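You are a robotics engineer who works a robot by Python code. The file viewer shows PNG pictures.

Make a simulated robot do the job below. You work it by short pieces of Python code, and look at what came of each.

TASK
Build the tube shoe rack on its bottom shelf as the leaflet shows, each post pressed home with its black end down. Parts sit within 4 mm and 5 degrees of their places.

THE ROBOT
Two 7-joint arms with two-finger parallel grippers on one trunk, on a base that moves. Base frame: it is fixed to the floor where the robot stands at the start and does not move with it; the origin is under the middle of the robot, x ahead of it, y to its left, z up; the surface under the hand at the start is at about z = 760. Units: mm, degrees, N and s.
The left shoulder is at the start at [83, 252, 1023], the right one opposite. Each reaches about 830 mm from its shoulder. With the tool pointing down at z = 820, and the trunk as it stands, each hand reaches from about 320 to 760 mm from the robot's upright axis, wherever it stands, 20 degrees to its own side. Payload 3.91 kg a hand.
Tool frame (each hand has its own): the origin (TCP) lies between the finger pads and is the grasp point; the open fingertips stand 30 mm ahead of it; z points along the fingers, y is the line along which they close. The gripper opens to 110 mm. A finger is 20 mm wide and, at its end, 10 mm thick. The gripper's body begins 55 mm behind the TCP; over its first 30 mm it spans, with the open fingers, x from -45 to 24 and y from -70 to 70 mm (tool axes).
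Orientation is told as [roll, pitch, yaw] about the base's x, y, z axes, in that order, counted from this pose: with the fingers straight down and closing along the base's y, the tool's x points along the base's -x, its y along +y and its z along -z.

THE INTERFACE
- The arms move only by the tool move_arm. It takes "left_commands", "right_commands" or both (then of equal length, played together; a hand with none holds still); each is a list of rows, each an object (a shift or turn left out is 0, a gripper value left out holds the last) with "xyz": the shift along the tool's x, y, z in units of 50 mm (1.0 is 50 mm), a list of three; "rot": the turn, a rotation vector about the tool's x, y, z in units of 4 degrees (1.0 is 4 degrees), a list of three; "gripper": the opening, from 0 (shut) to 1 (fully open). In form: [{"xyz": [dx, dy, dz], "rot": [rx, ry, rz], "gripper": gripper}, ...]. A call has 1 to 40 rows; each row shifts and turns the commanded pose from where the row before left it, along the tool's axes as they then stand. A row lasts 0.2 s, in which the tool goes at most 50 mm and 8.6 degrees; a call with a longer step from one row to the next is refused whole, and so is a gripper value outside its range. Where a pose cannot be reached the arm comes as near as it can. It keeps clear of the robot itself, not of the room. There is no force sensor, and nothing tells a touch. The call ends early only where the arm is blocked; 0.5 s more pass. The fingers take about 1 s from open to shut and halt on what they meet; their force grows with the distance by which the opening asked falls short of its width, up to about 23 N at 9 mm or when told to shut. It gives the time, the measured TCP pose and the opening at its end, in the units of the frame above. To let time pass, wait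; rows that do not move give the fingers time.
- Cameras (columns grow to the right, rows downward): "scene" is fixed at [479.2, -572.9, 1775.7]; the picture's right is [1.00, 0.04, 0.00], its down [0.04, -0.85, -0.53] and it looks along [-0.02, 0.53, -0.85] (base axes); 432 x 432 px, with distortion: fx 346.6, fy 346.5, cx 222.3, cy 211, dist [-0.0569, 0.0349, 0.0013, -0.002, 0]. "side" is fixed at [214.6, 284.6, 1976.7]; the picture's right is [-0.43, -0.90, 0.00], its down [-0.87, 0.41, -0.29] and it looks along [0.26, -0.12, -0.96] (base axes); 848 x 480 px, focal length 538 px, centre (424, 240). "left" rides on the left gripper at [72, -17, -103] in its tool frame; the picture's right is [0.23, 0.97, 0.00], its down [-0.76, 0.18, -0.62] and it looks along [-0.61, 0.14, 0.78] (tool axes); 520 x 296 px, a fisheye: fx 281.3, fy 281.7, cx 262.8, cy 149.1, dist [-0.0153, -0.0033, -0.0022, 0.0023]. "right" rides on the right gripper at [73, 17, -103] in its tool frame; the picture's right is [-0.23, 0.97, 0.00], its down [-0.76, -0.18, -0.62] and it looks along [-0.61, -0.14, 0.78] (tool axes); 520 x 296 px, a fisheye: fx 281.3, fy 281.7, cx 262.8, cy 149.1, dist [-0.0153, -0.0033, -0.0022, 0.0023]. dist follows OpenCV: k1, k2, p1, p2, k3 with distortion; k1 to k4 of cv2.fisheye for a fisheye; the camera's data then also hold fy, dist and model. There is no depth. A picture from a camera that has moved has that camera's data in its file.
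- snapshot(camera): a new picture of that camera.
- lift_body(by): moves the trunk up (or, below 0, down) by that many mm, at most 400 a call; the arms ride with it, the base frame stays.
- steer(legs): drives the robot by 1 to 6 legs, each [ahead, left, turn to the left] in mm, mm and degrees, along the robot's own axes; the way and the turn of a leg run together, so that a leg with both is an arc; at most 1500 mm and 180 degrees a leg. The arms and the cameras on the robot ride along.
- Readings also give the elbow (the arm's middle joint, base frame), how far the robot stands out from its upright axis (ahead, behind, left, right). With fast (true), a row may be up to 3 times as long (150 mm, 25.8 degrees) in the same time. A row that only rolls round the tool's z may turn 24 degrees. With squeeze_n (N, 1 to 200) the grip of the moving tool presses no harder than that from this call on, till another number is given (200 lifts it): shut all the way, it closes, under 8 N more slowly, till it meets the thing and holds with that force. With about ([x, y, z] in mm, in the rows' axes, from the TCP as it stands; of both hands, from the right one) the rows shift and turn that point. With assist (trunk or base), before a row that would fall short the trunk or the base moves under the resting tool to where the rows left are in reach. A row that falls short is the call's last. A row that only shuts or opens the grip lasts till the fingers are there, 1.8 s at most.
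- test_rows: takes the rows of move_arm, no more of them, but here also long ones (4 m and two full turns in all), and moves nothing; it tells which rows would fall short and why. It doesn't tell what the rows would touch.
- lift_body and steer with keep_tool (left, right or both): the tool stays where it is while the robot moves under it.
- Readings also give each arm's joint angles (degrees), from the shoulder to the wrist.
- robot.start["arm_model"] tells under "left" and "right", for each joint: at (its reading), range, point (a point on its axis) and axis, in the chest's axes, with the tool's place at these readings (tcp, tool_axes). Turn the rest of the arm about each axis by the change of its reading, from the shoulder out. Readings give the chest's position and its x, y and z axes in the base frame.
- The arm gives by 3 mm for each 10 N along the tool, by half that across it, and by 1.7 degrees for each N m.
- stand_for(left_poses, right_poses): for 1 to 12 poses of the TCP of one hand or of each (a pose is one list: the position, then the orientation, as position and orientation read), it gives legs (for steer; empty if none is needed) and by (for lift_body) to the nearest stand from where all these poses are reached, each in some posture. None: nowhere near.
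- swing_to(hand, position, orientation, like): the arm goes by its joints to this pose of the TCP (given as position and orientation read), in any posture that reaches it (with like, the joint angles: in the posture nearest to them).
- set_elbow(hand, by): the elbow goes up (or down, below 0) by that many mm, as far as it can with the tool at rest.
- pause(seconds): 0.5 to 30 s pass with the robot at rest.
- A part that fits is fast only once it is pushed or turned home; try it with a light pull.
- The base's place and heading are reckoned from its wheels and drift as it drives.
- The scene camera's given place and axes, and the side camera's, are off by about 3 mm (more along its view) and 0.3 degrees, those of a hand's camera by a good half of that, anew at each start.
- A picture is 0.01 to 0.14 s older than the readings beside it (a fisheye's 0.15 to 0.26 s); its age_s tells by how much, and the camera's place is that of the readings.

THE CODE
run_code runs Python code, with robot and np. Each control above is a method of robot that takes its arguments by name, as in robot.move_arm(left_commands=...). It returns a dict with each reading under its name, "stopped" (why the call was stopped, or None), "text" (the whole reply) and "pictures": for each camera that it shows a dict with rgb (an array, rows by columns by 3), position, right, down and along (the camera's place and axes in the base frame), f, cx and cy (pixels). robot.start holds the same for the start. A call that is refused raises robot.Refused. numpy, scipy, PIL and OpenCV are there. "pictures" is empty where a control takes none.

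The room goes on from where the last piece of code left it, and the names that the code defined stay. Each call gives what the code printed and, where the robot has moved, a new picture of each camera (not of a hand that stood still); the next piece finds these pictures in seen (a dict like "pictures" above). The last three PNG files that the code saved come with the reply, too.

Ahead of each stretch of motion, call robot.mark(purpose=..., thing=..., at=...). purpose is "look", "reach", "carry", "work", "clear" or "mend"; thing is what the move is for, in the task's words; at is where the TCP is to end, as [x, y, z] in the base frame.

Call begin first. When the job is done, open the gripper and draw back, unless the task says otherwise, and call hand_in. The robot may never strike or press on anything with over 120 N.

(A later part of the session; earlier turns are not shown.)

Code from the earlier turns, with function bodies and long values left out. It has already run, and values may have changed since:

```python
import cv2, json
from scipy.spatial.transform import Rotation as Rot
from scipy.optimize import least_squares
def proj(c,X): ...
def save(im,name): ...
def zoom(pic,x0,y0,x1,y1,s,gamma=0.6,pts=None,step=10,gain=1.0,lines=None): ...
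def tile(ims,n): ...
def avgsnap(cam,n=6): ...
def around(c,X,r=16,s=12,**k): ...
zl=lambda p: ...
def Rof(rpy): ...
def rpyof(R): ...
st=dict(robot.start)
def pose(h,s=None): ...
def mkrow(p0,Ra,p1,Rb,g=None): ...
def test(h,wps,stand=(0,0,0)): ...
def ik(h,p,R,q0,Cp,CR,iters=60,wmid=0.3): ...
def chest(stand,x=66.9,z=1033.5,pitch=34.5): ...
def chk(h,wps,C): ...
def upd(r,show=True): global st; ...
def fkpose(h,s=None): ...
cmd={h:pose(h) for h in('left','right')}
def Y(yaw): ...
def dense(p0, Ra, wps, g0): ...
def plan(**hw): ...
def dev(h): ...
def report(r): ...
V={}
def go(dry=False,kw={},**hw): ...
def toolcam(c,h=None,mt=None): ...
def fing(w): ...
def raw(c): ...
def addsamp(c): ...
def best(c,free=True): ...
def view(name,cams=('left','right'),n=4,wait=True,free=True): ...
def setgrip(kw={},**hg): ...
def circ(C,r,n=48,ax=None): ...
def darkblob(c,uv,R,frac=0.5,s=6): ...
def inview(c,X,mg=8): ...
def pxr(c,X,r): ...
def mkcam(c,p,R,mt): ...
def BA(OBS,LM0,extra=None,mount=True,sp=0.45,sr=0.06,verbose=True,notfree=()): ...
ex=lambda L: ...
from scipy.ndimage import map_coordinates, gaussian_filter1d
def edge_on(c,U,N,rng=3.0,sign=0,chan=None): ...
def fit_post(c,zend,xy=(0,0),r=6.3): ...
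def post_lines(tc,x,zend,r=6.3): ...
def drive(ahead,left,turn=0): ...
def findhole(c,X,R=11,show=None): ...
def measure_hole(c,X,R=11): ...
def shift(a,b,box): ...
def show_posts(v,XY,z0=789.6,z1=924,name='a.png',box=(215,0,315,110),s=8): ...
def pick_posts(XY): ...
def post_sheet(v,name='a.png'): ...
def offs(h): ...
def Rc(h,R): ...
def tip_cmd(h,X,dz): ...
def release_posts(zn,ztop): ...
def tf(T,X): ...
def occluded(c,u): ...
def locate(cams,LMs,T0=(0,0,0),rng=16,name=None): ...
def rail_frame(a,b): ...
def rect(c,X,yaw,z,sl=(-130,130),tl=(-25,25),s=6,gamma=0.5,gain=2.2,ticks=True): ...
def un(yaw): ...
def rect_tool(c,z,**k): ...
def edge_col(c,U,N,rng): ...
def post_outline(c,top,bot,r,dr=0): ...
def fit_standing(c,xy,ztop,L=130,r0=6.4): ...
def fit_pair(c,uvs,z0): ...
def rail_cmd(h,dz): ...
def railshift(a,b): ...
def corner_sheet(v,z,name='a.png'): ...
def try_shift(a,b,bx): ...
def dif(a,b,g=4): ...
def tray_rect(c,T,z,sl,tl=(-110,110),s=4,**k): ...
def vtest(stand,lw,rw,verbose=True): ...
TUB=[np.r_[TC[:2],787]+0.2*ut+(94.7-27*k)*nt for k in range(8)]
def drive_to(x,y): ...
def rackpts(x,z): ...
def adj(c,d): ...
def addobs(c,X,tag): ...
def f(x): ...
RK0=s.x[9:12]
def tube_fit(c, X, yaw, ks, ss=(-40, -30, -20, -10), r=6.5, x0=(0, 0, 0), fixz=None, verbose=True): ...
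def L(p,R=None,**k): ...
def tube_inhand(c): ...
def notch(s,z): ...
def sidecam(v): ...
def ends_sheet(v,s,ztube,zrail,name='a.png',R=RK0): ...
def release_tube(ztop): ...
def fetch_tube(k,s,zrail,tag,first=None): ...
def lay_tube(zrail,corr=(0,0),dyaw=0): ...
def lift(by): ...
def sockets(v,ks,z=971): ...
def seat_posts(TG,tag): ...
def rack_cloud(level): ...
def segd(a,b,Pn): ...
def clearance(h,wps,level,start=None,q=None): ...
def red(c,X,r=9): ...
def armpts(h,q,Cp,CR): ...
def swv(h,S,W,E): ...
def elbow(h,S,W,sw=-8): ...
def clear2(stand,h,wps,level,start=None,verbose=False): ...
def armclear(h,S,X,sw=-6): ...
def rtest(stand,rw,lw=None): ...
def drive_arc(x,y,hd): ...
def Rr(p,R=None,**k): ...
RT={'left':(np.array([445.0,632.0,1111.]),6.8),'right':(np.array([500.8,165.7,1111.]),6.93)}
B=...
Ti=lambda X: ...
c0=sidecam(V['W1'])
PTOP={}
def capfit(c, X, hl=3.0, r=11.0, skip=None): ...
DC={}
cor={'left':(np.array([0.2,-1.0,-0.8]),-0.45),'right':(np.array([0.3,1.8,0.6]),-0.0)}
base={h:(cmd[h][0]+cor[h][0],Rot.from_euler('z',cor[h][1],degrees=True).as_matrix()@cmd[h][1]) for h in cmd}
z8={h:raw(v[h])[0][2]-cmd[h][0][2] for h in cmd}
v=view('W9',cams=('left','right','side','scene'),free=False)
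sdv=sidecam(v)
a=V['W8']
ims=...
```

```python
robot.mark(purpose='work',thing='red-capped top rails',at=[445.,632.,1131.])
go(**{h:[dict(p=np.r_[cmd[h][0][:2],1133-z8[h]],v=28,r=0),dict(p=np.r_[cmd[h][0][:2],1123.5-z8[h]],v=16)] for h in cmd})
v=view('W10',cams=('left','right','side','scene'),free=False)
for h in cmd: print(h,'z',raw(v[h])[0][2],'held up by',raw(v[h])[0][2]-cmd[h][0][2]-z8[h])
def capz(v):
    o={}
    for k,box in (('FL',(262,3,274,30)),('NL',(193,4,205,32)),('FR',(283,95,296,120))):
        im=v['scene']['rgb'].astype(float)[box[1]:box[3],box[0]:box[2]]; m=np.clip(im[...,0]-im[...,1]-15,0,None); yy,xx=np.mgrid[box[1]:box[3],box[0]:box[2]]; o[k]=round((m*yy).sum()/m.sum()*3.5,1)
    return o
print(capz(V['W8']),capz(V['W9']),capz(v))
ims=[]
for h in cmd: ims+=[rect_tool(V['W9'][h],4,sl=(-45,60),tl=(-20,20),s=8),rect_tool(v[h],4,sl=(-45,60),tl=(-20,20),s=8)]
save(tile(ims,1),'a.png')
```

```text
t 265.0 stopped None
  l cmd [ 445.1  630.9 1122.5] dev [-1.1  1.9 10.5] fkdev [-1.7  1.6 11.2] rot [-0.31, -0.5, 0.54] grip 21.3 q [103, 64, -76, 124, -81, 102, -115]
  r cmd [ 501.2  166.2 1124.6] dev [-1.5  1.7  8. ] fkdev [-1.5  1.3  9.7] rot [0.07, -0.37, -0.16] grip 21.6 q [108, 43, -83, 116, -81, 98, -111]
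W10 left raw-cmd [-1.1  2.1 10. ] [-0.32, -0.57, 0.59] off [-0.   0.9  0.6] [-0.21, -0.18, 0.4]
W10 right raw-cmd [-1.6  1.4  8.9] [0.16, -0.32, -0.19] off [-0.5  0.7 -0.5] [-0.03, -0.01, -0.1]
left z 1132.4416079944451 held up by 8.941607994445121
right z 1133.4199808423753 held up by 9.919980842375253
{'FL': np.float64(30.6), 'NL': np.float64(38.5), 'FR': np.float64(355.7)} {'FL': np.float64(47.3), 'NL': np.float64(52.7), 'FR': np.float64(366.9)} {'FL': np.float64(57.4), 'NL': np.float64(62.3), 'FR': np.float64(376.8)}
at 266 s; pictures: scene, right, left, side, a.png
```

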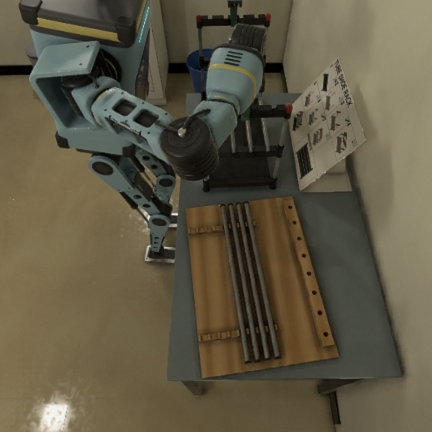

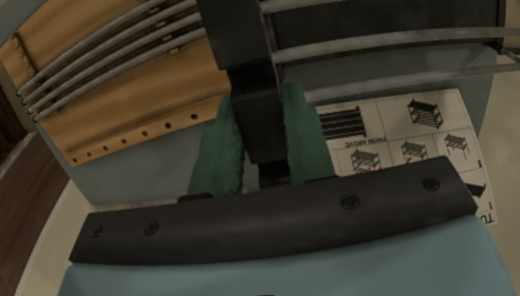

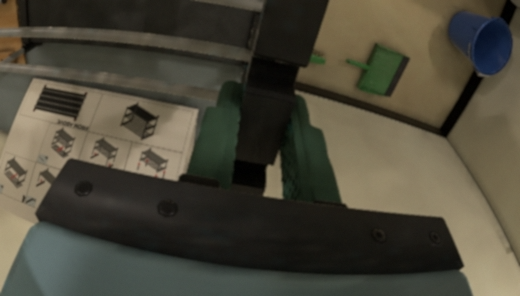

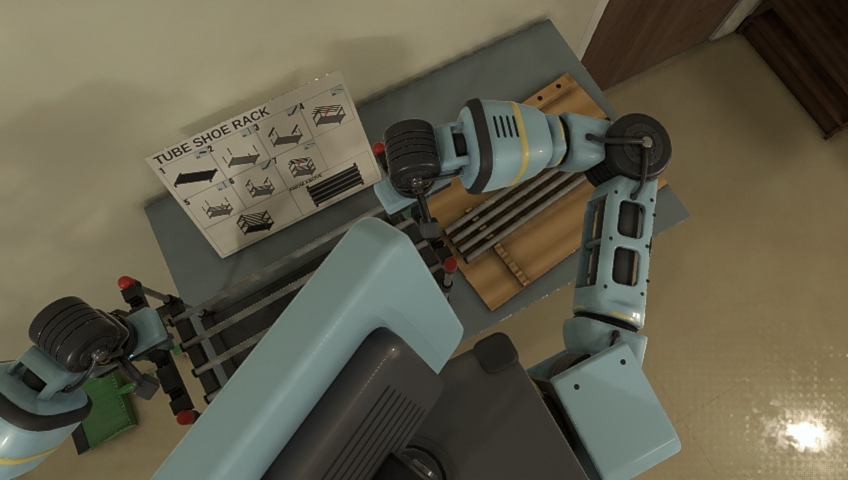

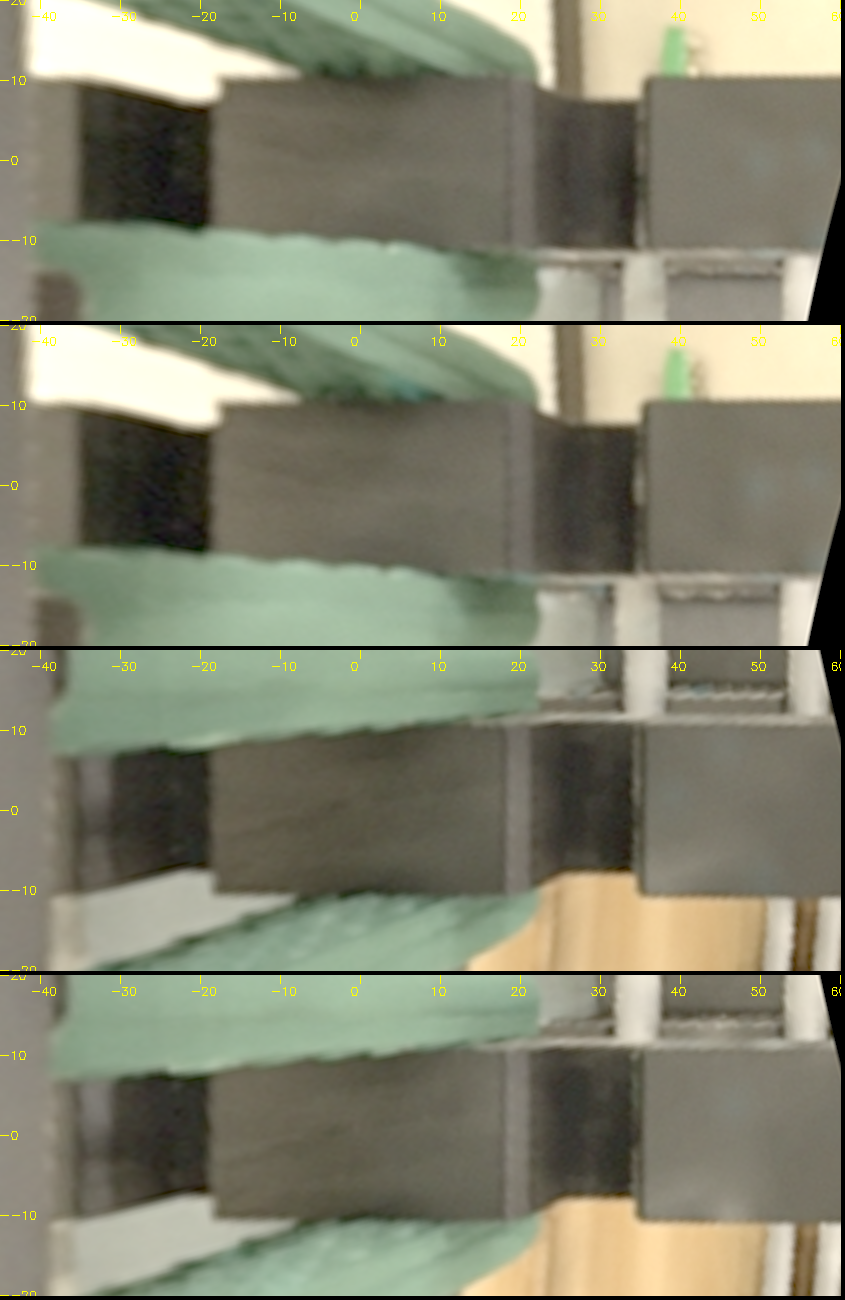

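```python
for k in('R11','R12','R13','R14','R15','R16'):
    if 'left' in V[k] and 'right' in V[k]: print(k,[(round(V[k][h]['cmd'][0][2],1),round(raw(V[k][h])[0][2],1)) for h in cmd])
tcl=toolcam(v['left'])
def see(p,R,Xs): return np.round(proj(tcl,(np.array(Xs)-p)@R))
u_,n_=un(6.85); NLp=[np.r_[RT['left'][0][:2],1128]+s*u_ for s in(81,27,-27,-81)]
for p,yw in(([410,790,1270],-15),([420,800,1250],-15),([420,810,1250],0),([400,810,1280],-10),([440,810,1250],-10)):
    print(p,yw,see(np.array(p),Y(yw),NLp).tolist())
c0=sidecam(V['W4']); ims=[]; uu_,nn_=un(100.2); Cc=(TUB[5]+TUB[6])/2
for cc in (c0,sidecam(V['R25'])):
  for sl_ in((-280,-220),(220,280)): ims.append(rect(cc,Cc,100.2,784.5,sl=sl_,tl=(-55,55),s=8,gain=1.6))
save(tile(ims,4),'a.png')
```

```text
R11 [(np.float64(993.9), np.float64(992.9)), (np.float64(991.7), np.float64(991.2))]
R12 [(np.float64(979.9), np.float64(979.9)), (np.float64(977.7), np.float64(977.0))]
R13 [(np.float64(961.9), np.float64(968.2)), (np.float64(959.7), np.float64(968.0))]
R14 [(np.float64(972.3), np.float64(972.6)), (np.float64(971.8), np.float64(970.8))]
R15 [(np.float64(955.3), np.float64(967.3)), (np.float64(954.8), np.float64(966.7))]
R16 [(np.float64(971.4), np.float64(970.9)), (np.float64(970.5), np.float64(970.1))]
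[410, 790, 1270] -15 [[140.0, 149.0], [122.0, 111.0], [103.0, 67.0], [86.0, 19.0]]
[420, 800, 1250] -15 [[124.0, 154.0], [104.0, 114.0], [84.0, 67.0], [65.0, 17.0]]
[420, 810, 1250] 0 [[88.0, 120.0], [77.0, 75.0], [69.0, 23.0], [65.0, -32.0]]
[400, 810, 1280] -10 [[120.0, 142.0], [105.0, 104.0], [91.0, 61.0], [78.0, 15.0]]
[440, 810, 1250] -10 [[102.0, 129.0], [84.0, 85.0], [69.0, 35.0], [57.0, -17.0]]
at 266 s; pictures: a.png
```

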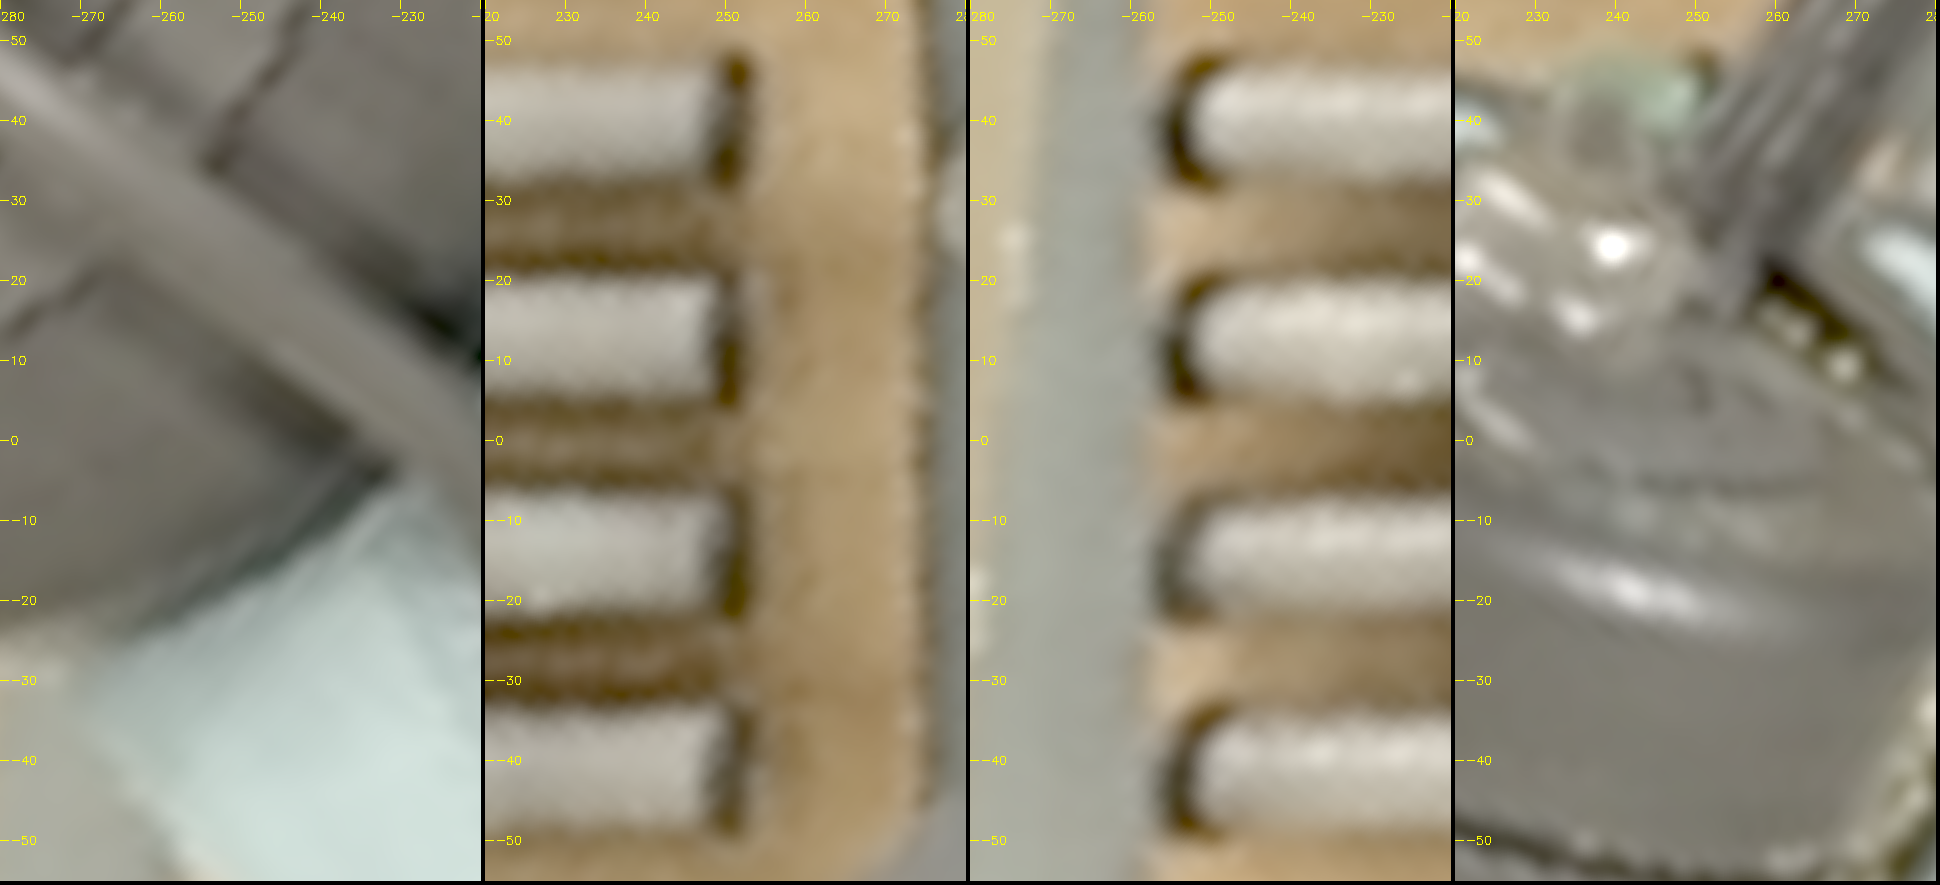

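```python
Tt=np.array([-1.3,3.5,1.55]); ytube=100.2+Tt[2]; u_,n_=un(ytube)
TUBR=[np.r_[tf(Tt,X)[:2],784.5]-2.0*n_-0.3*u_ for X in TUB]
RK=np.array([472.4,400.0,6.95]); zrail=1128.8
go(**{h:[dict(p=np.r_[cmd[h][0][:2],1131.0-z8[h]],v=20)] for h in cmd})
robot.mark(purpose='clear',thing='red-capped top rails',at=[445.,632.,1180.])
setgrip(left=0.4,right=0.4)
X=TUBR[4]; pl_=cmd['left'][0]; pr_=cmd['right'][0]
go(left=[dict(p=np.r_[pl_[:2],1180],v=120)],right=[dict(p=np.r_[pr_[:2],1180],v=120)])
robot.mark(purpose='reach',thing='tube',at=[float(X[0]),float(X[1]),804.])
wr=[Rr([498,-20,1180],-28,v=220,r=90,w=42,g=0.3),Rr([X[0],X[1]+8,930],-74,v=230,r=50,g=0.157,w=42),Rr(X+[0,0,62],ytube-180,v=150,g=0.157)]
wl=[L([410,800,1275],-13,v=150)]
clear2(st['robot x, y, heading'],'right',wr,3)
go(left=wl,right=wr)
v=view('W11',cams=('left','right','side','scene')); c=best(v['right'])
x=tube_fit(c,X,ytube,range(3),ss=(0,10,20,30,40),r=6.45,fixz=True)
save(rect(c,X,ytube,784.5,sl=(-100,70),tl=(-95,30),s=6,gain=1.5),'a.png')
```

```text
t 266.6 stopped None
  l cmd [ 445.1  630.9 1130. ] dev [-0.8  2.   3.4] fkdev [-1.2  1.5  1.6] rot [-0.21, -0.49, 0.54] grip 21.3 q [103, 64, -76, 125, -81, 102, -114]
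  r cmd [ 501.2  166.2 1132.1] dev [-0.8  1.6  0.3] fkdev [-1.3  0.2 -0.3] rot [-0.03, -0.38, -0.16] grip 21.6 q [108, 44, -82, 116, -81, 98, -111]
t 267.8 stopped None
  l cmd [ 445.1  630.9 1130. ] dev [-0.5  1.   0. ] fkdev [-1.4  1.9 -1.1] rot [-0.26, -0.09, 0.54] grip 43.7 q [103, 64, -76, 125, -81, 102, -115]
  r cmd [ 501.2  166.2 1132.1] dev [-0.5  0.4 -1.2] fkdev [-1.   0.5 -3.8] rot [-0.09, 0.12, -0.16] grip 43.4 q [108, 44, -83, 116, -81, 98, -111]
t 269.1 stopped None
  l cmd [ 445.1  630.9 1180. ] dev [-0.   1.6  1.2] fkdev [-0.8  1.3 -1.1] rot [-0.26, -0.09, 0.54] grip 43.7 q [108, 62, -72, 121, -75, 108, -114]
  r cmd [ 501.2  166.2 1180. ] dev [-1.4  1.2 -2.3] fkdev [-1.5  0.5 -4.3] rot [-0.09, 0.12, -0.16] grip 43.4 q [112, 42, -79, 113, -76, 103, -111]
[95.5, 328.4, 2.8] right clear upper/fore/wrist/body [181. 161. 105.  88.] worst at [501.0, 166.0, 1180.0, 402.0, -112.0, 1277.0]
t 273.4 stopped None
  l cmd [ 410.   799.1 1274.4] dev [-0.9  1.3 -0.3] fkdev [-2.7  1.1 -1.3] rot [-0.18, -0.08, 0.4] grip 43.7 q [163, 77, -120, 106, -69, 116, -166]
  r cmd [ 499.1 -177.5  847. ] dev [-2.5  0.7 -1.5] fkdev [-2.5  0.2 -3.2] rot [-0.01, -0.1, 0.15] grip 17.6 q [82, 76, -102, 91, -96, 58, -82]
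W11 left raw-cmd [-1.6  1.3 -0.7] [-0.15, -0.12, 0.44] off [-0.4  1.   0.3] [-0.18, -0.15, 0.42]
W11 right raw-cmd [-2.   0.8 -1.2] [0.02, -0.0, 0.2] off [-0.8  0.7 -0.7] [-0.0, -0.01, 0.06]
t 0.38 z 784.50 dyaw 0.16 r 6.53 rms 0.22 n 30
at 274 s; pictures: scene, right, left, side, a.png
```

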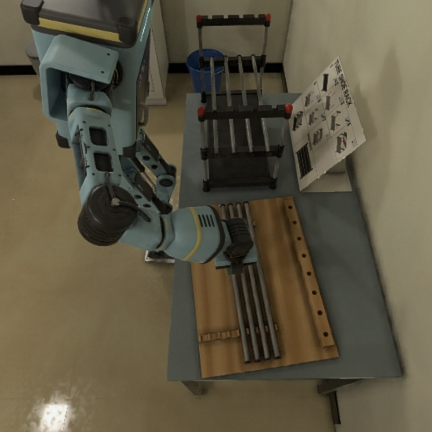

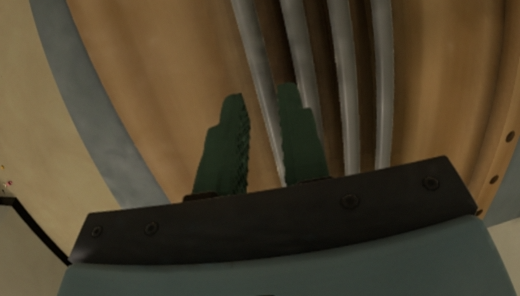

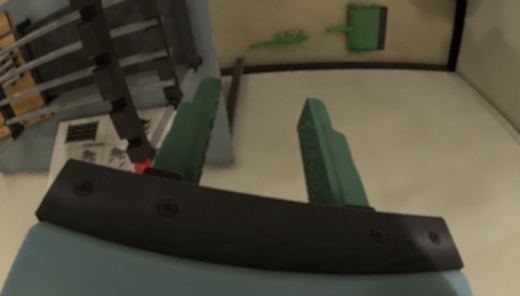

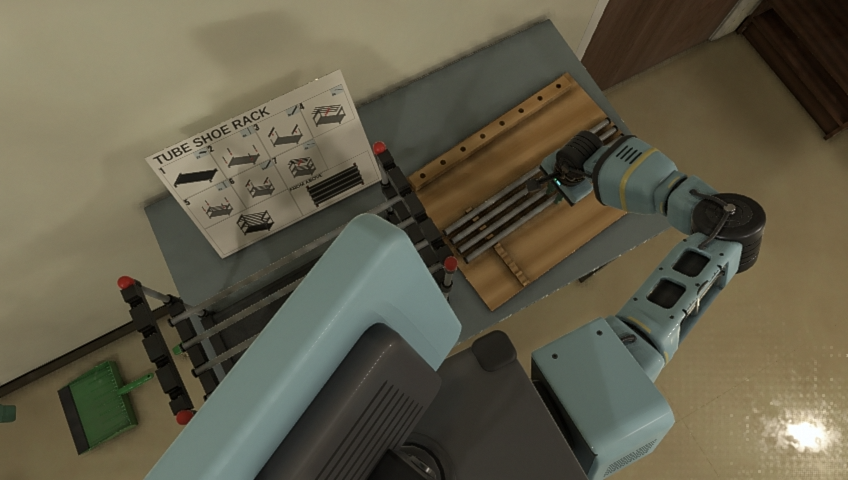

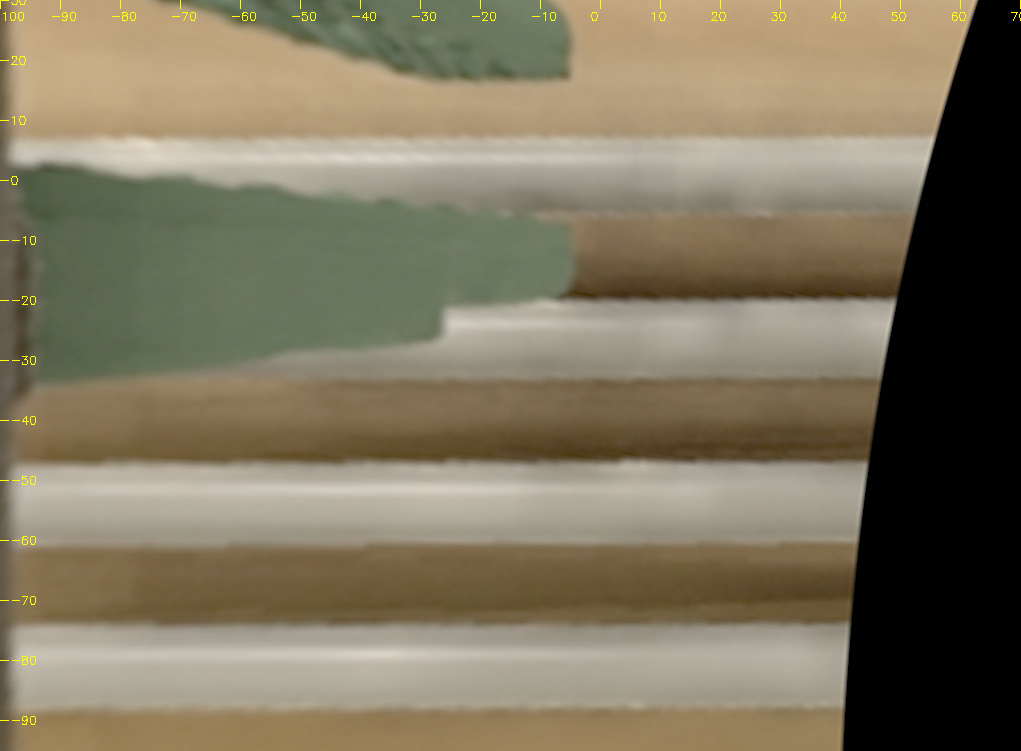

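```python
COR=np.zeros(3); DY=0.0
def grab_carry(X,s,tag):
    zc=zrail+66
    go(right=[Rr(X+[0,0,48],ytube-180,v=60,r=6),Rr(X+[0,0,19.5],v=50)])
    assert dev('right')[0][2]-offs('right')[0][2]<3
    setgrip(right=0); assert 10<st['right_grip_width']<13.5
    g=view(tag+'g',cams=('right',),n=1,wait=False); dz=raw(g['right'])[0][2]-784.5
    N=notch(s,0)+COR
    robot.mark(purpose='carry',thing='tube',at=[float(N[0]),float(N[1]),zrail+14.5])
    wps=[Rr(X+[0,0,45],v=70,r=0),Rr([X[0]+0.1*(N[0]-X[0]),X[1]-5,zc+2],-80,v=230,r=110),Rr([N[0],N[1],zc-2],RK[2]-90+DY,v=230,r=22),Rr([N[0],N[1],zrail+34],v=80)]
    T_,uu,XX,sl,_=dense(*cmd['right'],wps,0); Pn=rack_cloud(3); Pn=Pn[Pn[:,2]<1128]
    cl_=min(segd(XX[i]+sl(uu[i]).as_matrix()@[252,0,19.5],XX[i]+sl(uu[i]).as_matrix()@[-252,0,19.5],Pn) for i in range(0,len(uu)-210,5))-8-11
    print('tube clearance on the way',cl_); assert cl_>12
    go(right=wps)
    v=view(tag+'b',cams=('right','left','side','scene')); print('grip height',dz); tube_inhand(v['right']); return v
def ends2(v,s,ztube,name='a.png'):
    c=sidecam(v); u,n=un(RKs[2]); ims=[]
    for sg in(1,-1):
        C=np.r_[RKs[:2],0]+s*u+sg*235*n
        for z in (ztube,zrail): ims.append(rect(c,C,RKs[2]+90,z,sl=(-30,30),tl=(-35,35),s=8,gain=1.4))
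    u,n=un(RK[2]); C=np.r_[RK[:2],0]+s*u+235*n
    for z in (ztube,zrail): ims.append(rect(best(v['left']),C,RK[2]+90,z,sl=(-30,30),tl=(-35,35),s=8,gain=2))
    u,n=un(RKs[2])
    for sg in(1,-1):
        im=around(v['scene'],np.r_[RKs[:2],zrail]+s*u+sg*235*n,r=18,s=16,gamma=0.5); ims.append(cv2.resize(im[:,40:-40],ims[0].shape[1::-1]))
    save(tile(ims,4),name)
P4=np.array([PTOP[k] for k in('FL','NL','FR','NR')]); RKs=np.r_[P4.mean(0),5.3]; print(RKs,RK0)
X=TUBR[4]+x[0]*un(ytube)[1]
v=grab_carry(X,81,'X4'); ends2(v,81,zrail+14.5)
```

```text
[485.5 399.3   5.3] [486.4 398.7   5.3]
t 275.4 stopped None
  l cmd [ 410.   799.1 1274.4] dev [-1.   1.3 -0.3] fkdev [-2.7  1.1 -1.2] rot [-0.09, -0.1, 0.39] grip 43.7 q [163, 77, -120, 106, -69, 116, -166]
  r cmd [ 499.1 -177.6  804.7] dev [-1.4  0.1  0.9] fkdev [-2.4 -0.7 -2.2] rot [-0.0, -0.01, -0.29] grip 17.6 q [77, 73, -103, 86, -96, 53, -83]
t 275.9 stopped None
  l cmd [ 410.   799.1 1274.4] dev [-0.9  1.3 -0.4] fkdev [-2.6  1.1 -1.3] rot [-0.18, -0.08, 0.4] grip 43.7 q [163, 77, -120, 106, -69, 116, -166]
  r cmd [ 499.1 -177.6  804.7] dev [-2.4  1.5 -0.7] fkdev [-2.1  0.9 -2.5] rot [-0.0, -0.01, -0.29] grip 11.2 q [77, 72, -103, 86, -96, 53, -82]
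X4g right raw-cmd [-1.9  1.  -1. ] [0.0, -0.02, -0.22] off [-1.   0.8 -0.7] [-0.0, -0.01, -0.09]
tube clearance on the way 30.38486520859737
t 281.5 stopped None
  l cmd [ 410.   799.1 1274.4] dev [-0.8  1.2 -0.3] fkdev [-2.8  1.2 -0.9] rot [-0.09, -0.1, 0.39] grip 43.7 q [164, 77, -120, 106, -69, 116, -166]
  r cmd [ 553.8  409.  1163.5] dev [ 0.4  0.2 -1. ] fkdev [-0.5  1.  -1.6] rot [-0.11, 0.07, -0.24] grip 11.1 q [115, 0, -88, 72, -79, 96, -20]
X4b right raw-cmd [ 0.5  1.5 -0.8] [-0.11, 0.09, -0.3] off [-0.7  0.9 -0.8] [-0.06, 0.04, -0.21]
X4b left raw-cmd [-1.6  1.3 -0.7] [-0.21, -0.11, 0.44] off [-0.7  1.1  0.1] [-0.19, -0.13, 0.43]
grip height 19.21323191460101
t -0.32 z 19.50 dyaw 0.02 r 6.45 rms 0.10 n 25
at 282 s; pictures: scene, right, side, a.png
```

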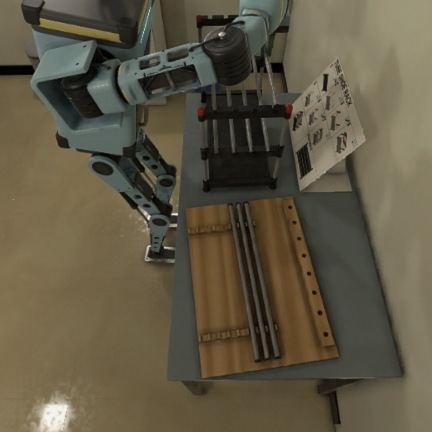

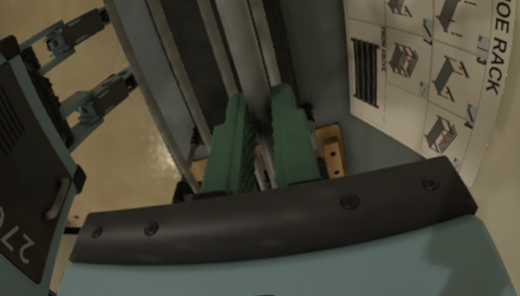

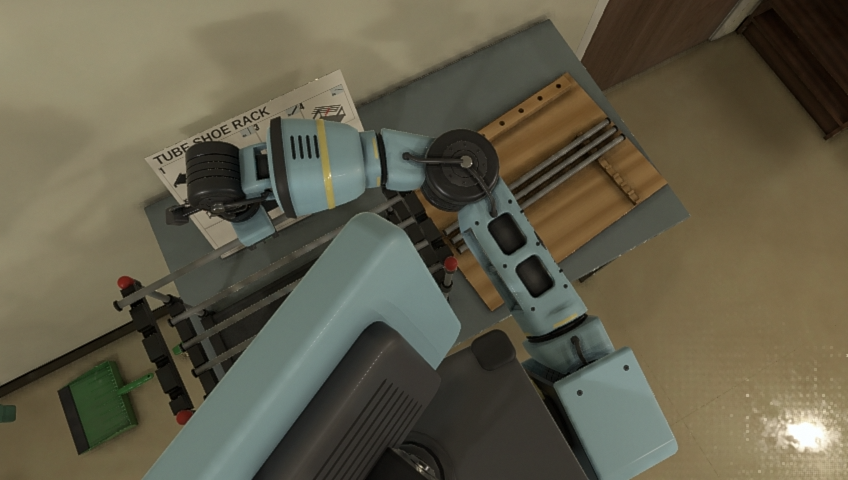

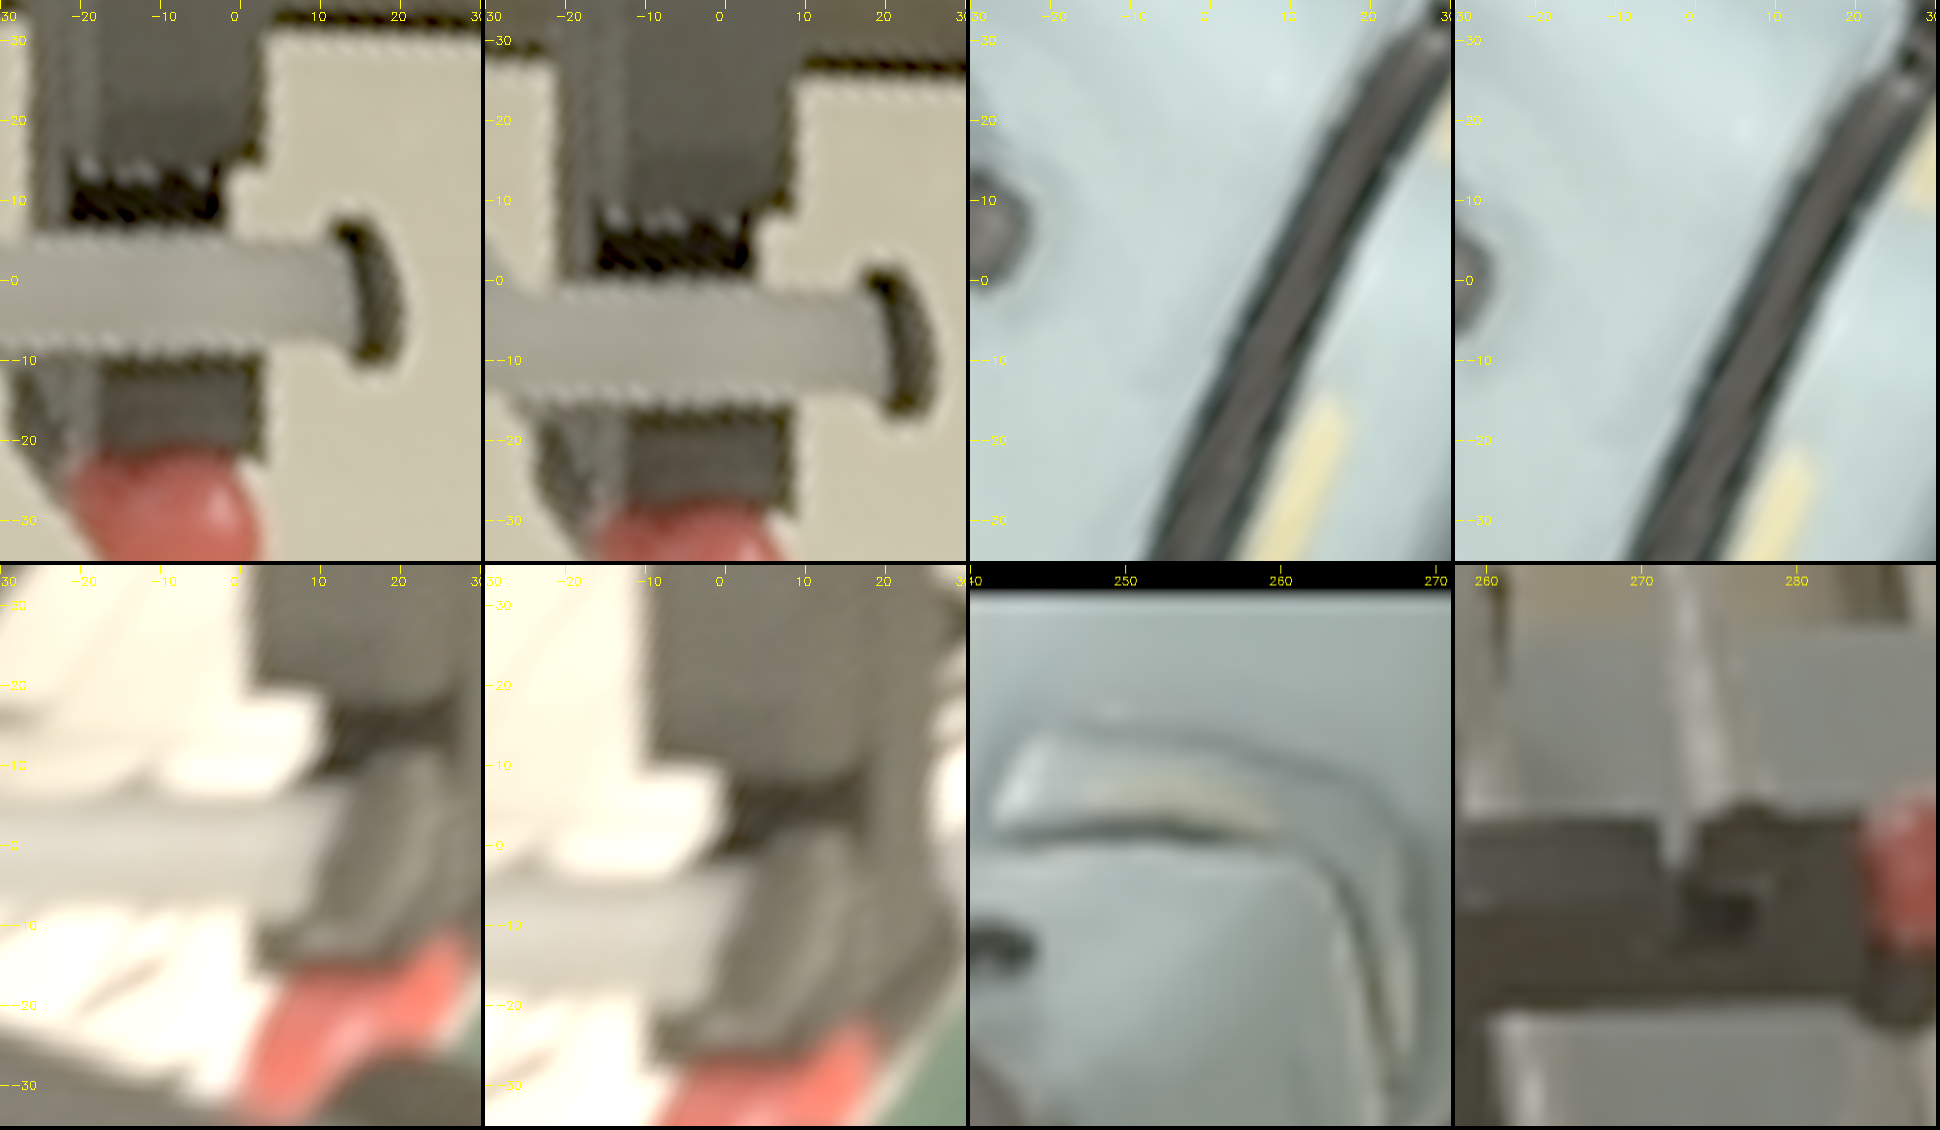

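```python
def right_end(v,s,ztube,name='b.png'):
    c=dict(v['scene']); c['rgb']=avgsnap('scene',10)['rgb']; u,n=un(RKs[2]); C=np.r_[RKs[:2],0]+s*u-235*n
    a=np.radians(np.arange(0,361,15))[:,None]
    fl=C-15.6*n+[0,0,ztube]+8.7*(np.cos(a)*u+np.sin(a)*np.array([0,0,1.]))
    lines=[proj(c,fl)]+[proj(c,np.array([np.r_[RKs[:2],1127]+s2*u-235*n+sg*8.7*u+t*n for t in(-11,11)])) for sg in(-1,1) for s2 in(81,27,-27,-81)]+[proj(c,np.array([C+[0,0,ztube]+t*n for t in(0,120)]))]
    lines+=[proj(c,circ(np.r_[RKs[:2],1122]+sg*120*u-235*n,11)) for sg in(-1,1)]
    q=proj(c,C+[0,0,1127])[0]
    save(np.hstack([zoom(c,q[0]-30,q[1]-30,q[0]+25,q[1]+18,16,0.55,gain=1.3,lines=l) for l in([],lines)]),name)
right_end(v,81,zrail+14.5)
```

```text
at 282 s; pictures: b.png
```

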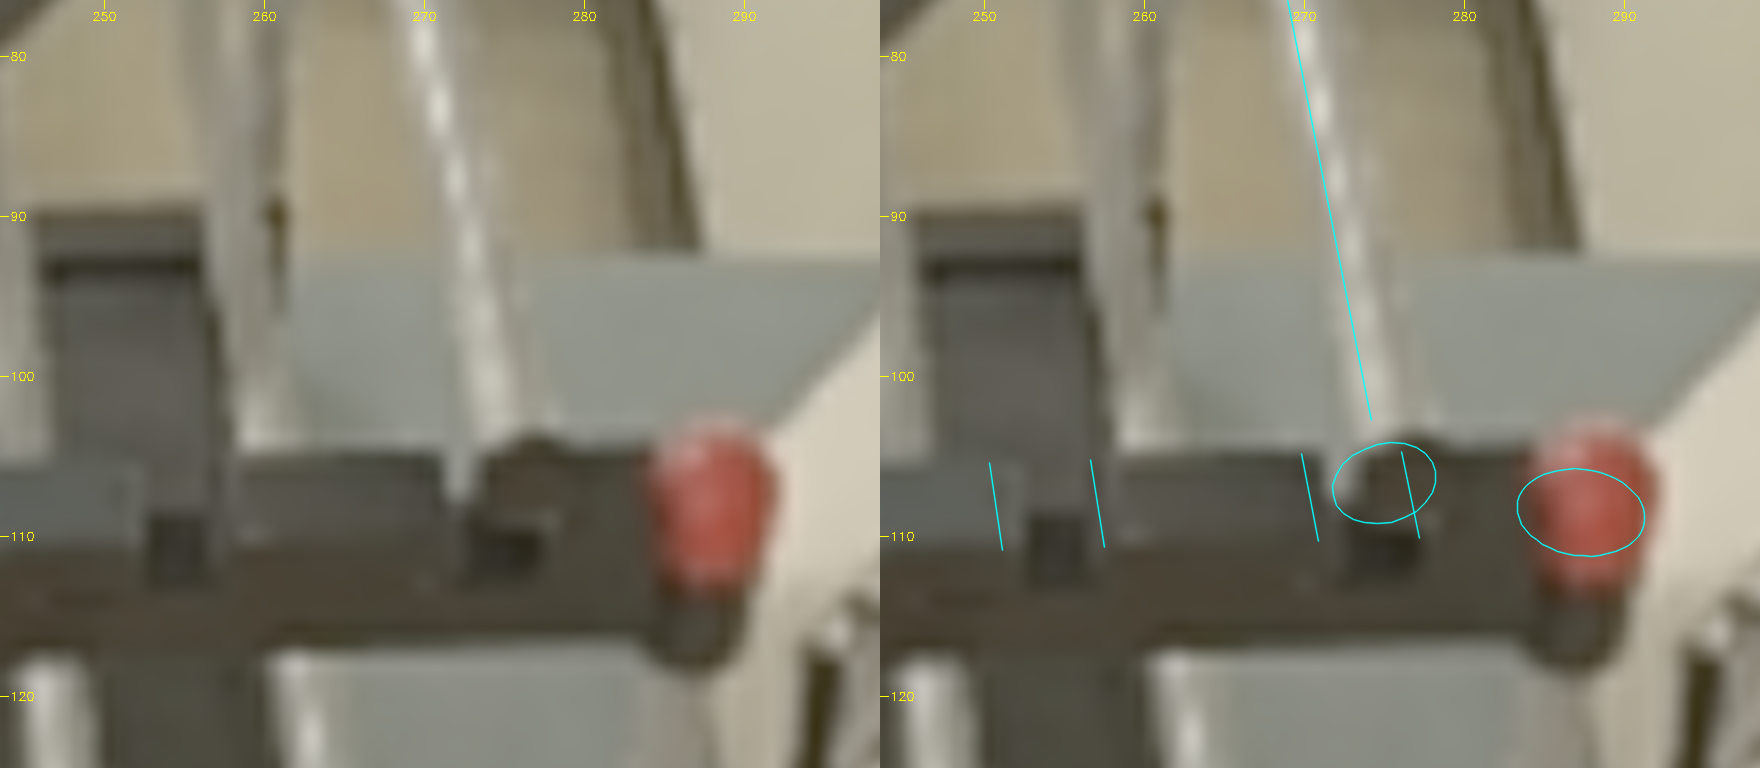

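```python
zrail=1128.0
def lay_r(corr=(0,0),dyaw=0):
    u,n=un(RK[2]); p=cmd['right'][0]+corr[0]*u+corr[1]*n; R_=Rot.from_euler('z',dyaw,degrees=True).as_matrix()@cmd['right'][1]
    go(right=[dict(p=p-[0,0,4],R=R_,v=25,r=0),dict(p=np.r_[p[:2],zrail+10.5-offs('right')[0][2]],v=28)])
    z=np.mean([pose('right')[0][2],fkpose('right')[0][2]]); print('tube axis below rail top by %.1f'%(zrail-z+19.5)); assert z<zrail+16.5,'not down'
lay_r((-1.1,-0.3))
v=view('X4c',cams=('right','left','side','scene'),free=False); print(raw(v['right'])[0]); ends2(v,81,zrail-5); right_end(v,81,zrail-5)
```

```text
t 283.3 stopped None
  l cmd [ 410.   799.1 1274.4] dev [-1.4  1.2 -0.4] fkdev [-2.7  1.1  0.7] rot [-0.18, -0.08, 0.4] grip 43.7 q [164, 77, -120, 106, -69, 116, -166]
  r cmd [ 552.8  408.6 1139.3] dev [-0.8  0.8  3.3] fkdev [-0.4  0.2  3. ] rot [-0.0, -0.01, -0.24] grip 11.1 q [113, 0, -89, 74, -80, 94, -20]
tube axis below rail top by 5.1
X4c right raw-cmd [-0.2  1.3  3.5] [-0.04, 0.06, -0.24] off [-0.7  0.9 -0.8] [-0.06, 0.04, -0.21]
X4c left raw-cmd [-1.9  1.3 -0.7] [-0.19, -0.04, 0.44] off [-0.7  1.1  0.1] [-0.19, -0.13, 0.43]
[ 552.5  409.8 1142.8]
at 284 s; pictures: scene, right, side, a.png, b.png
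```

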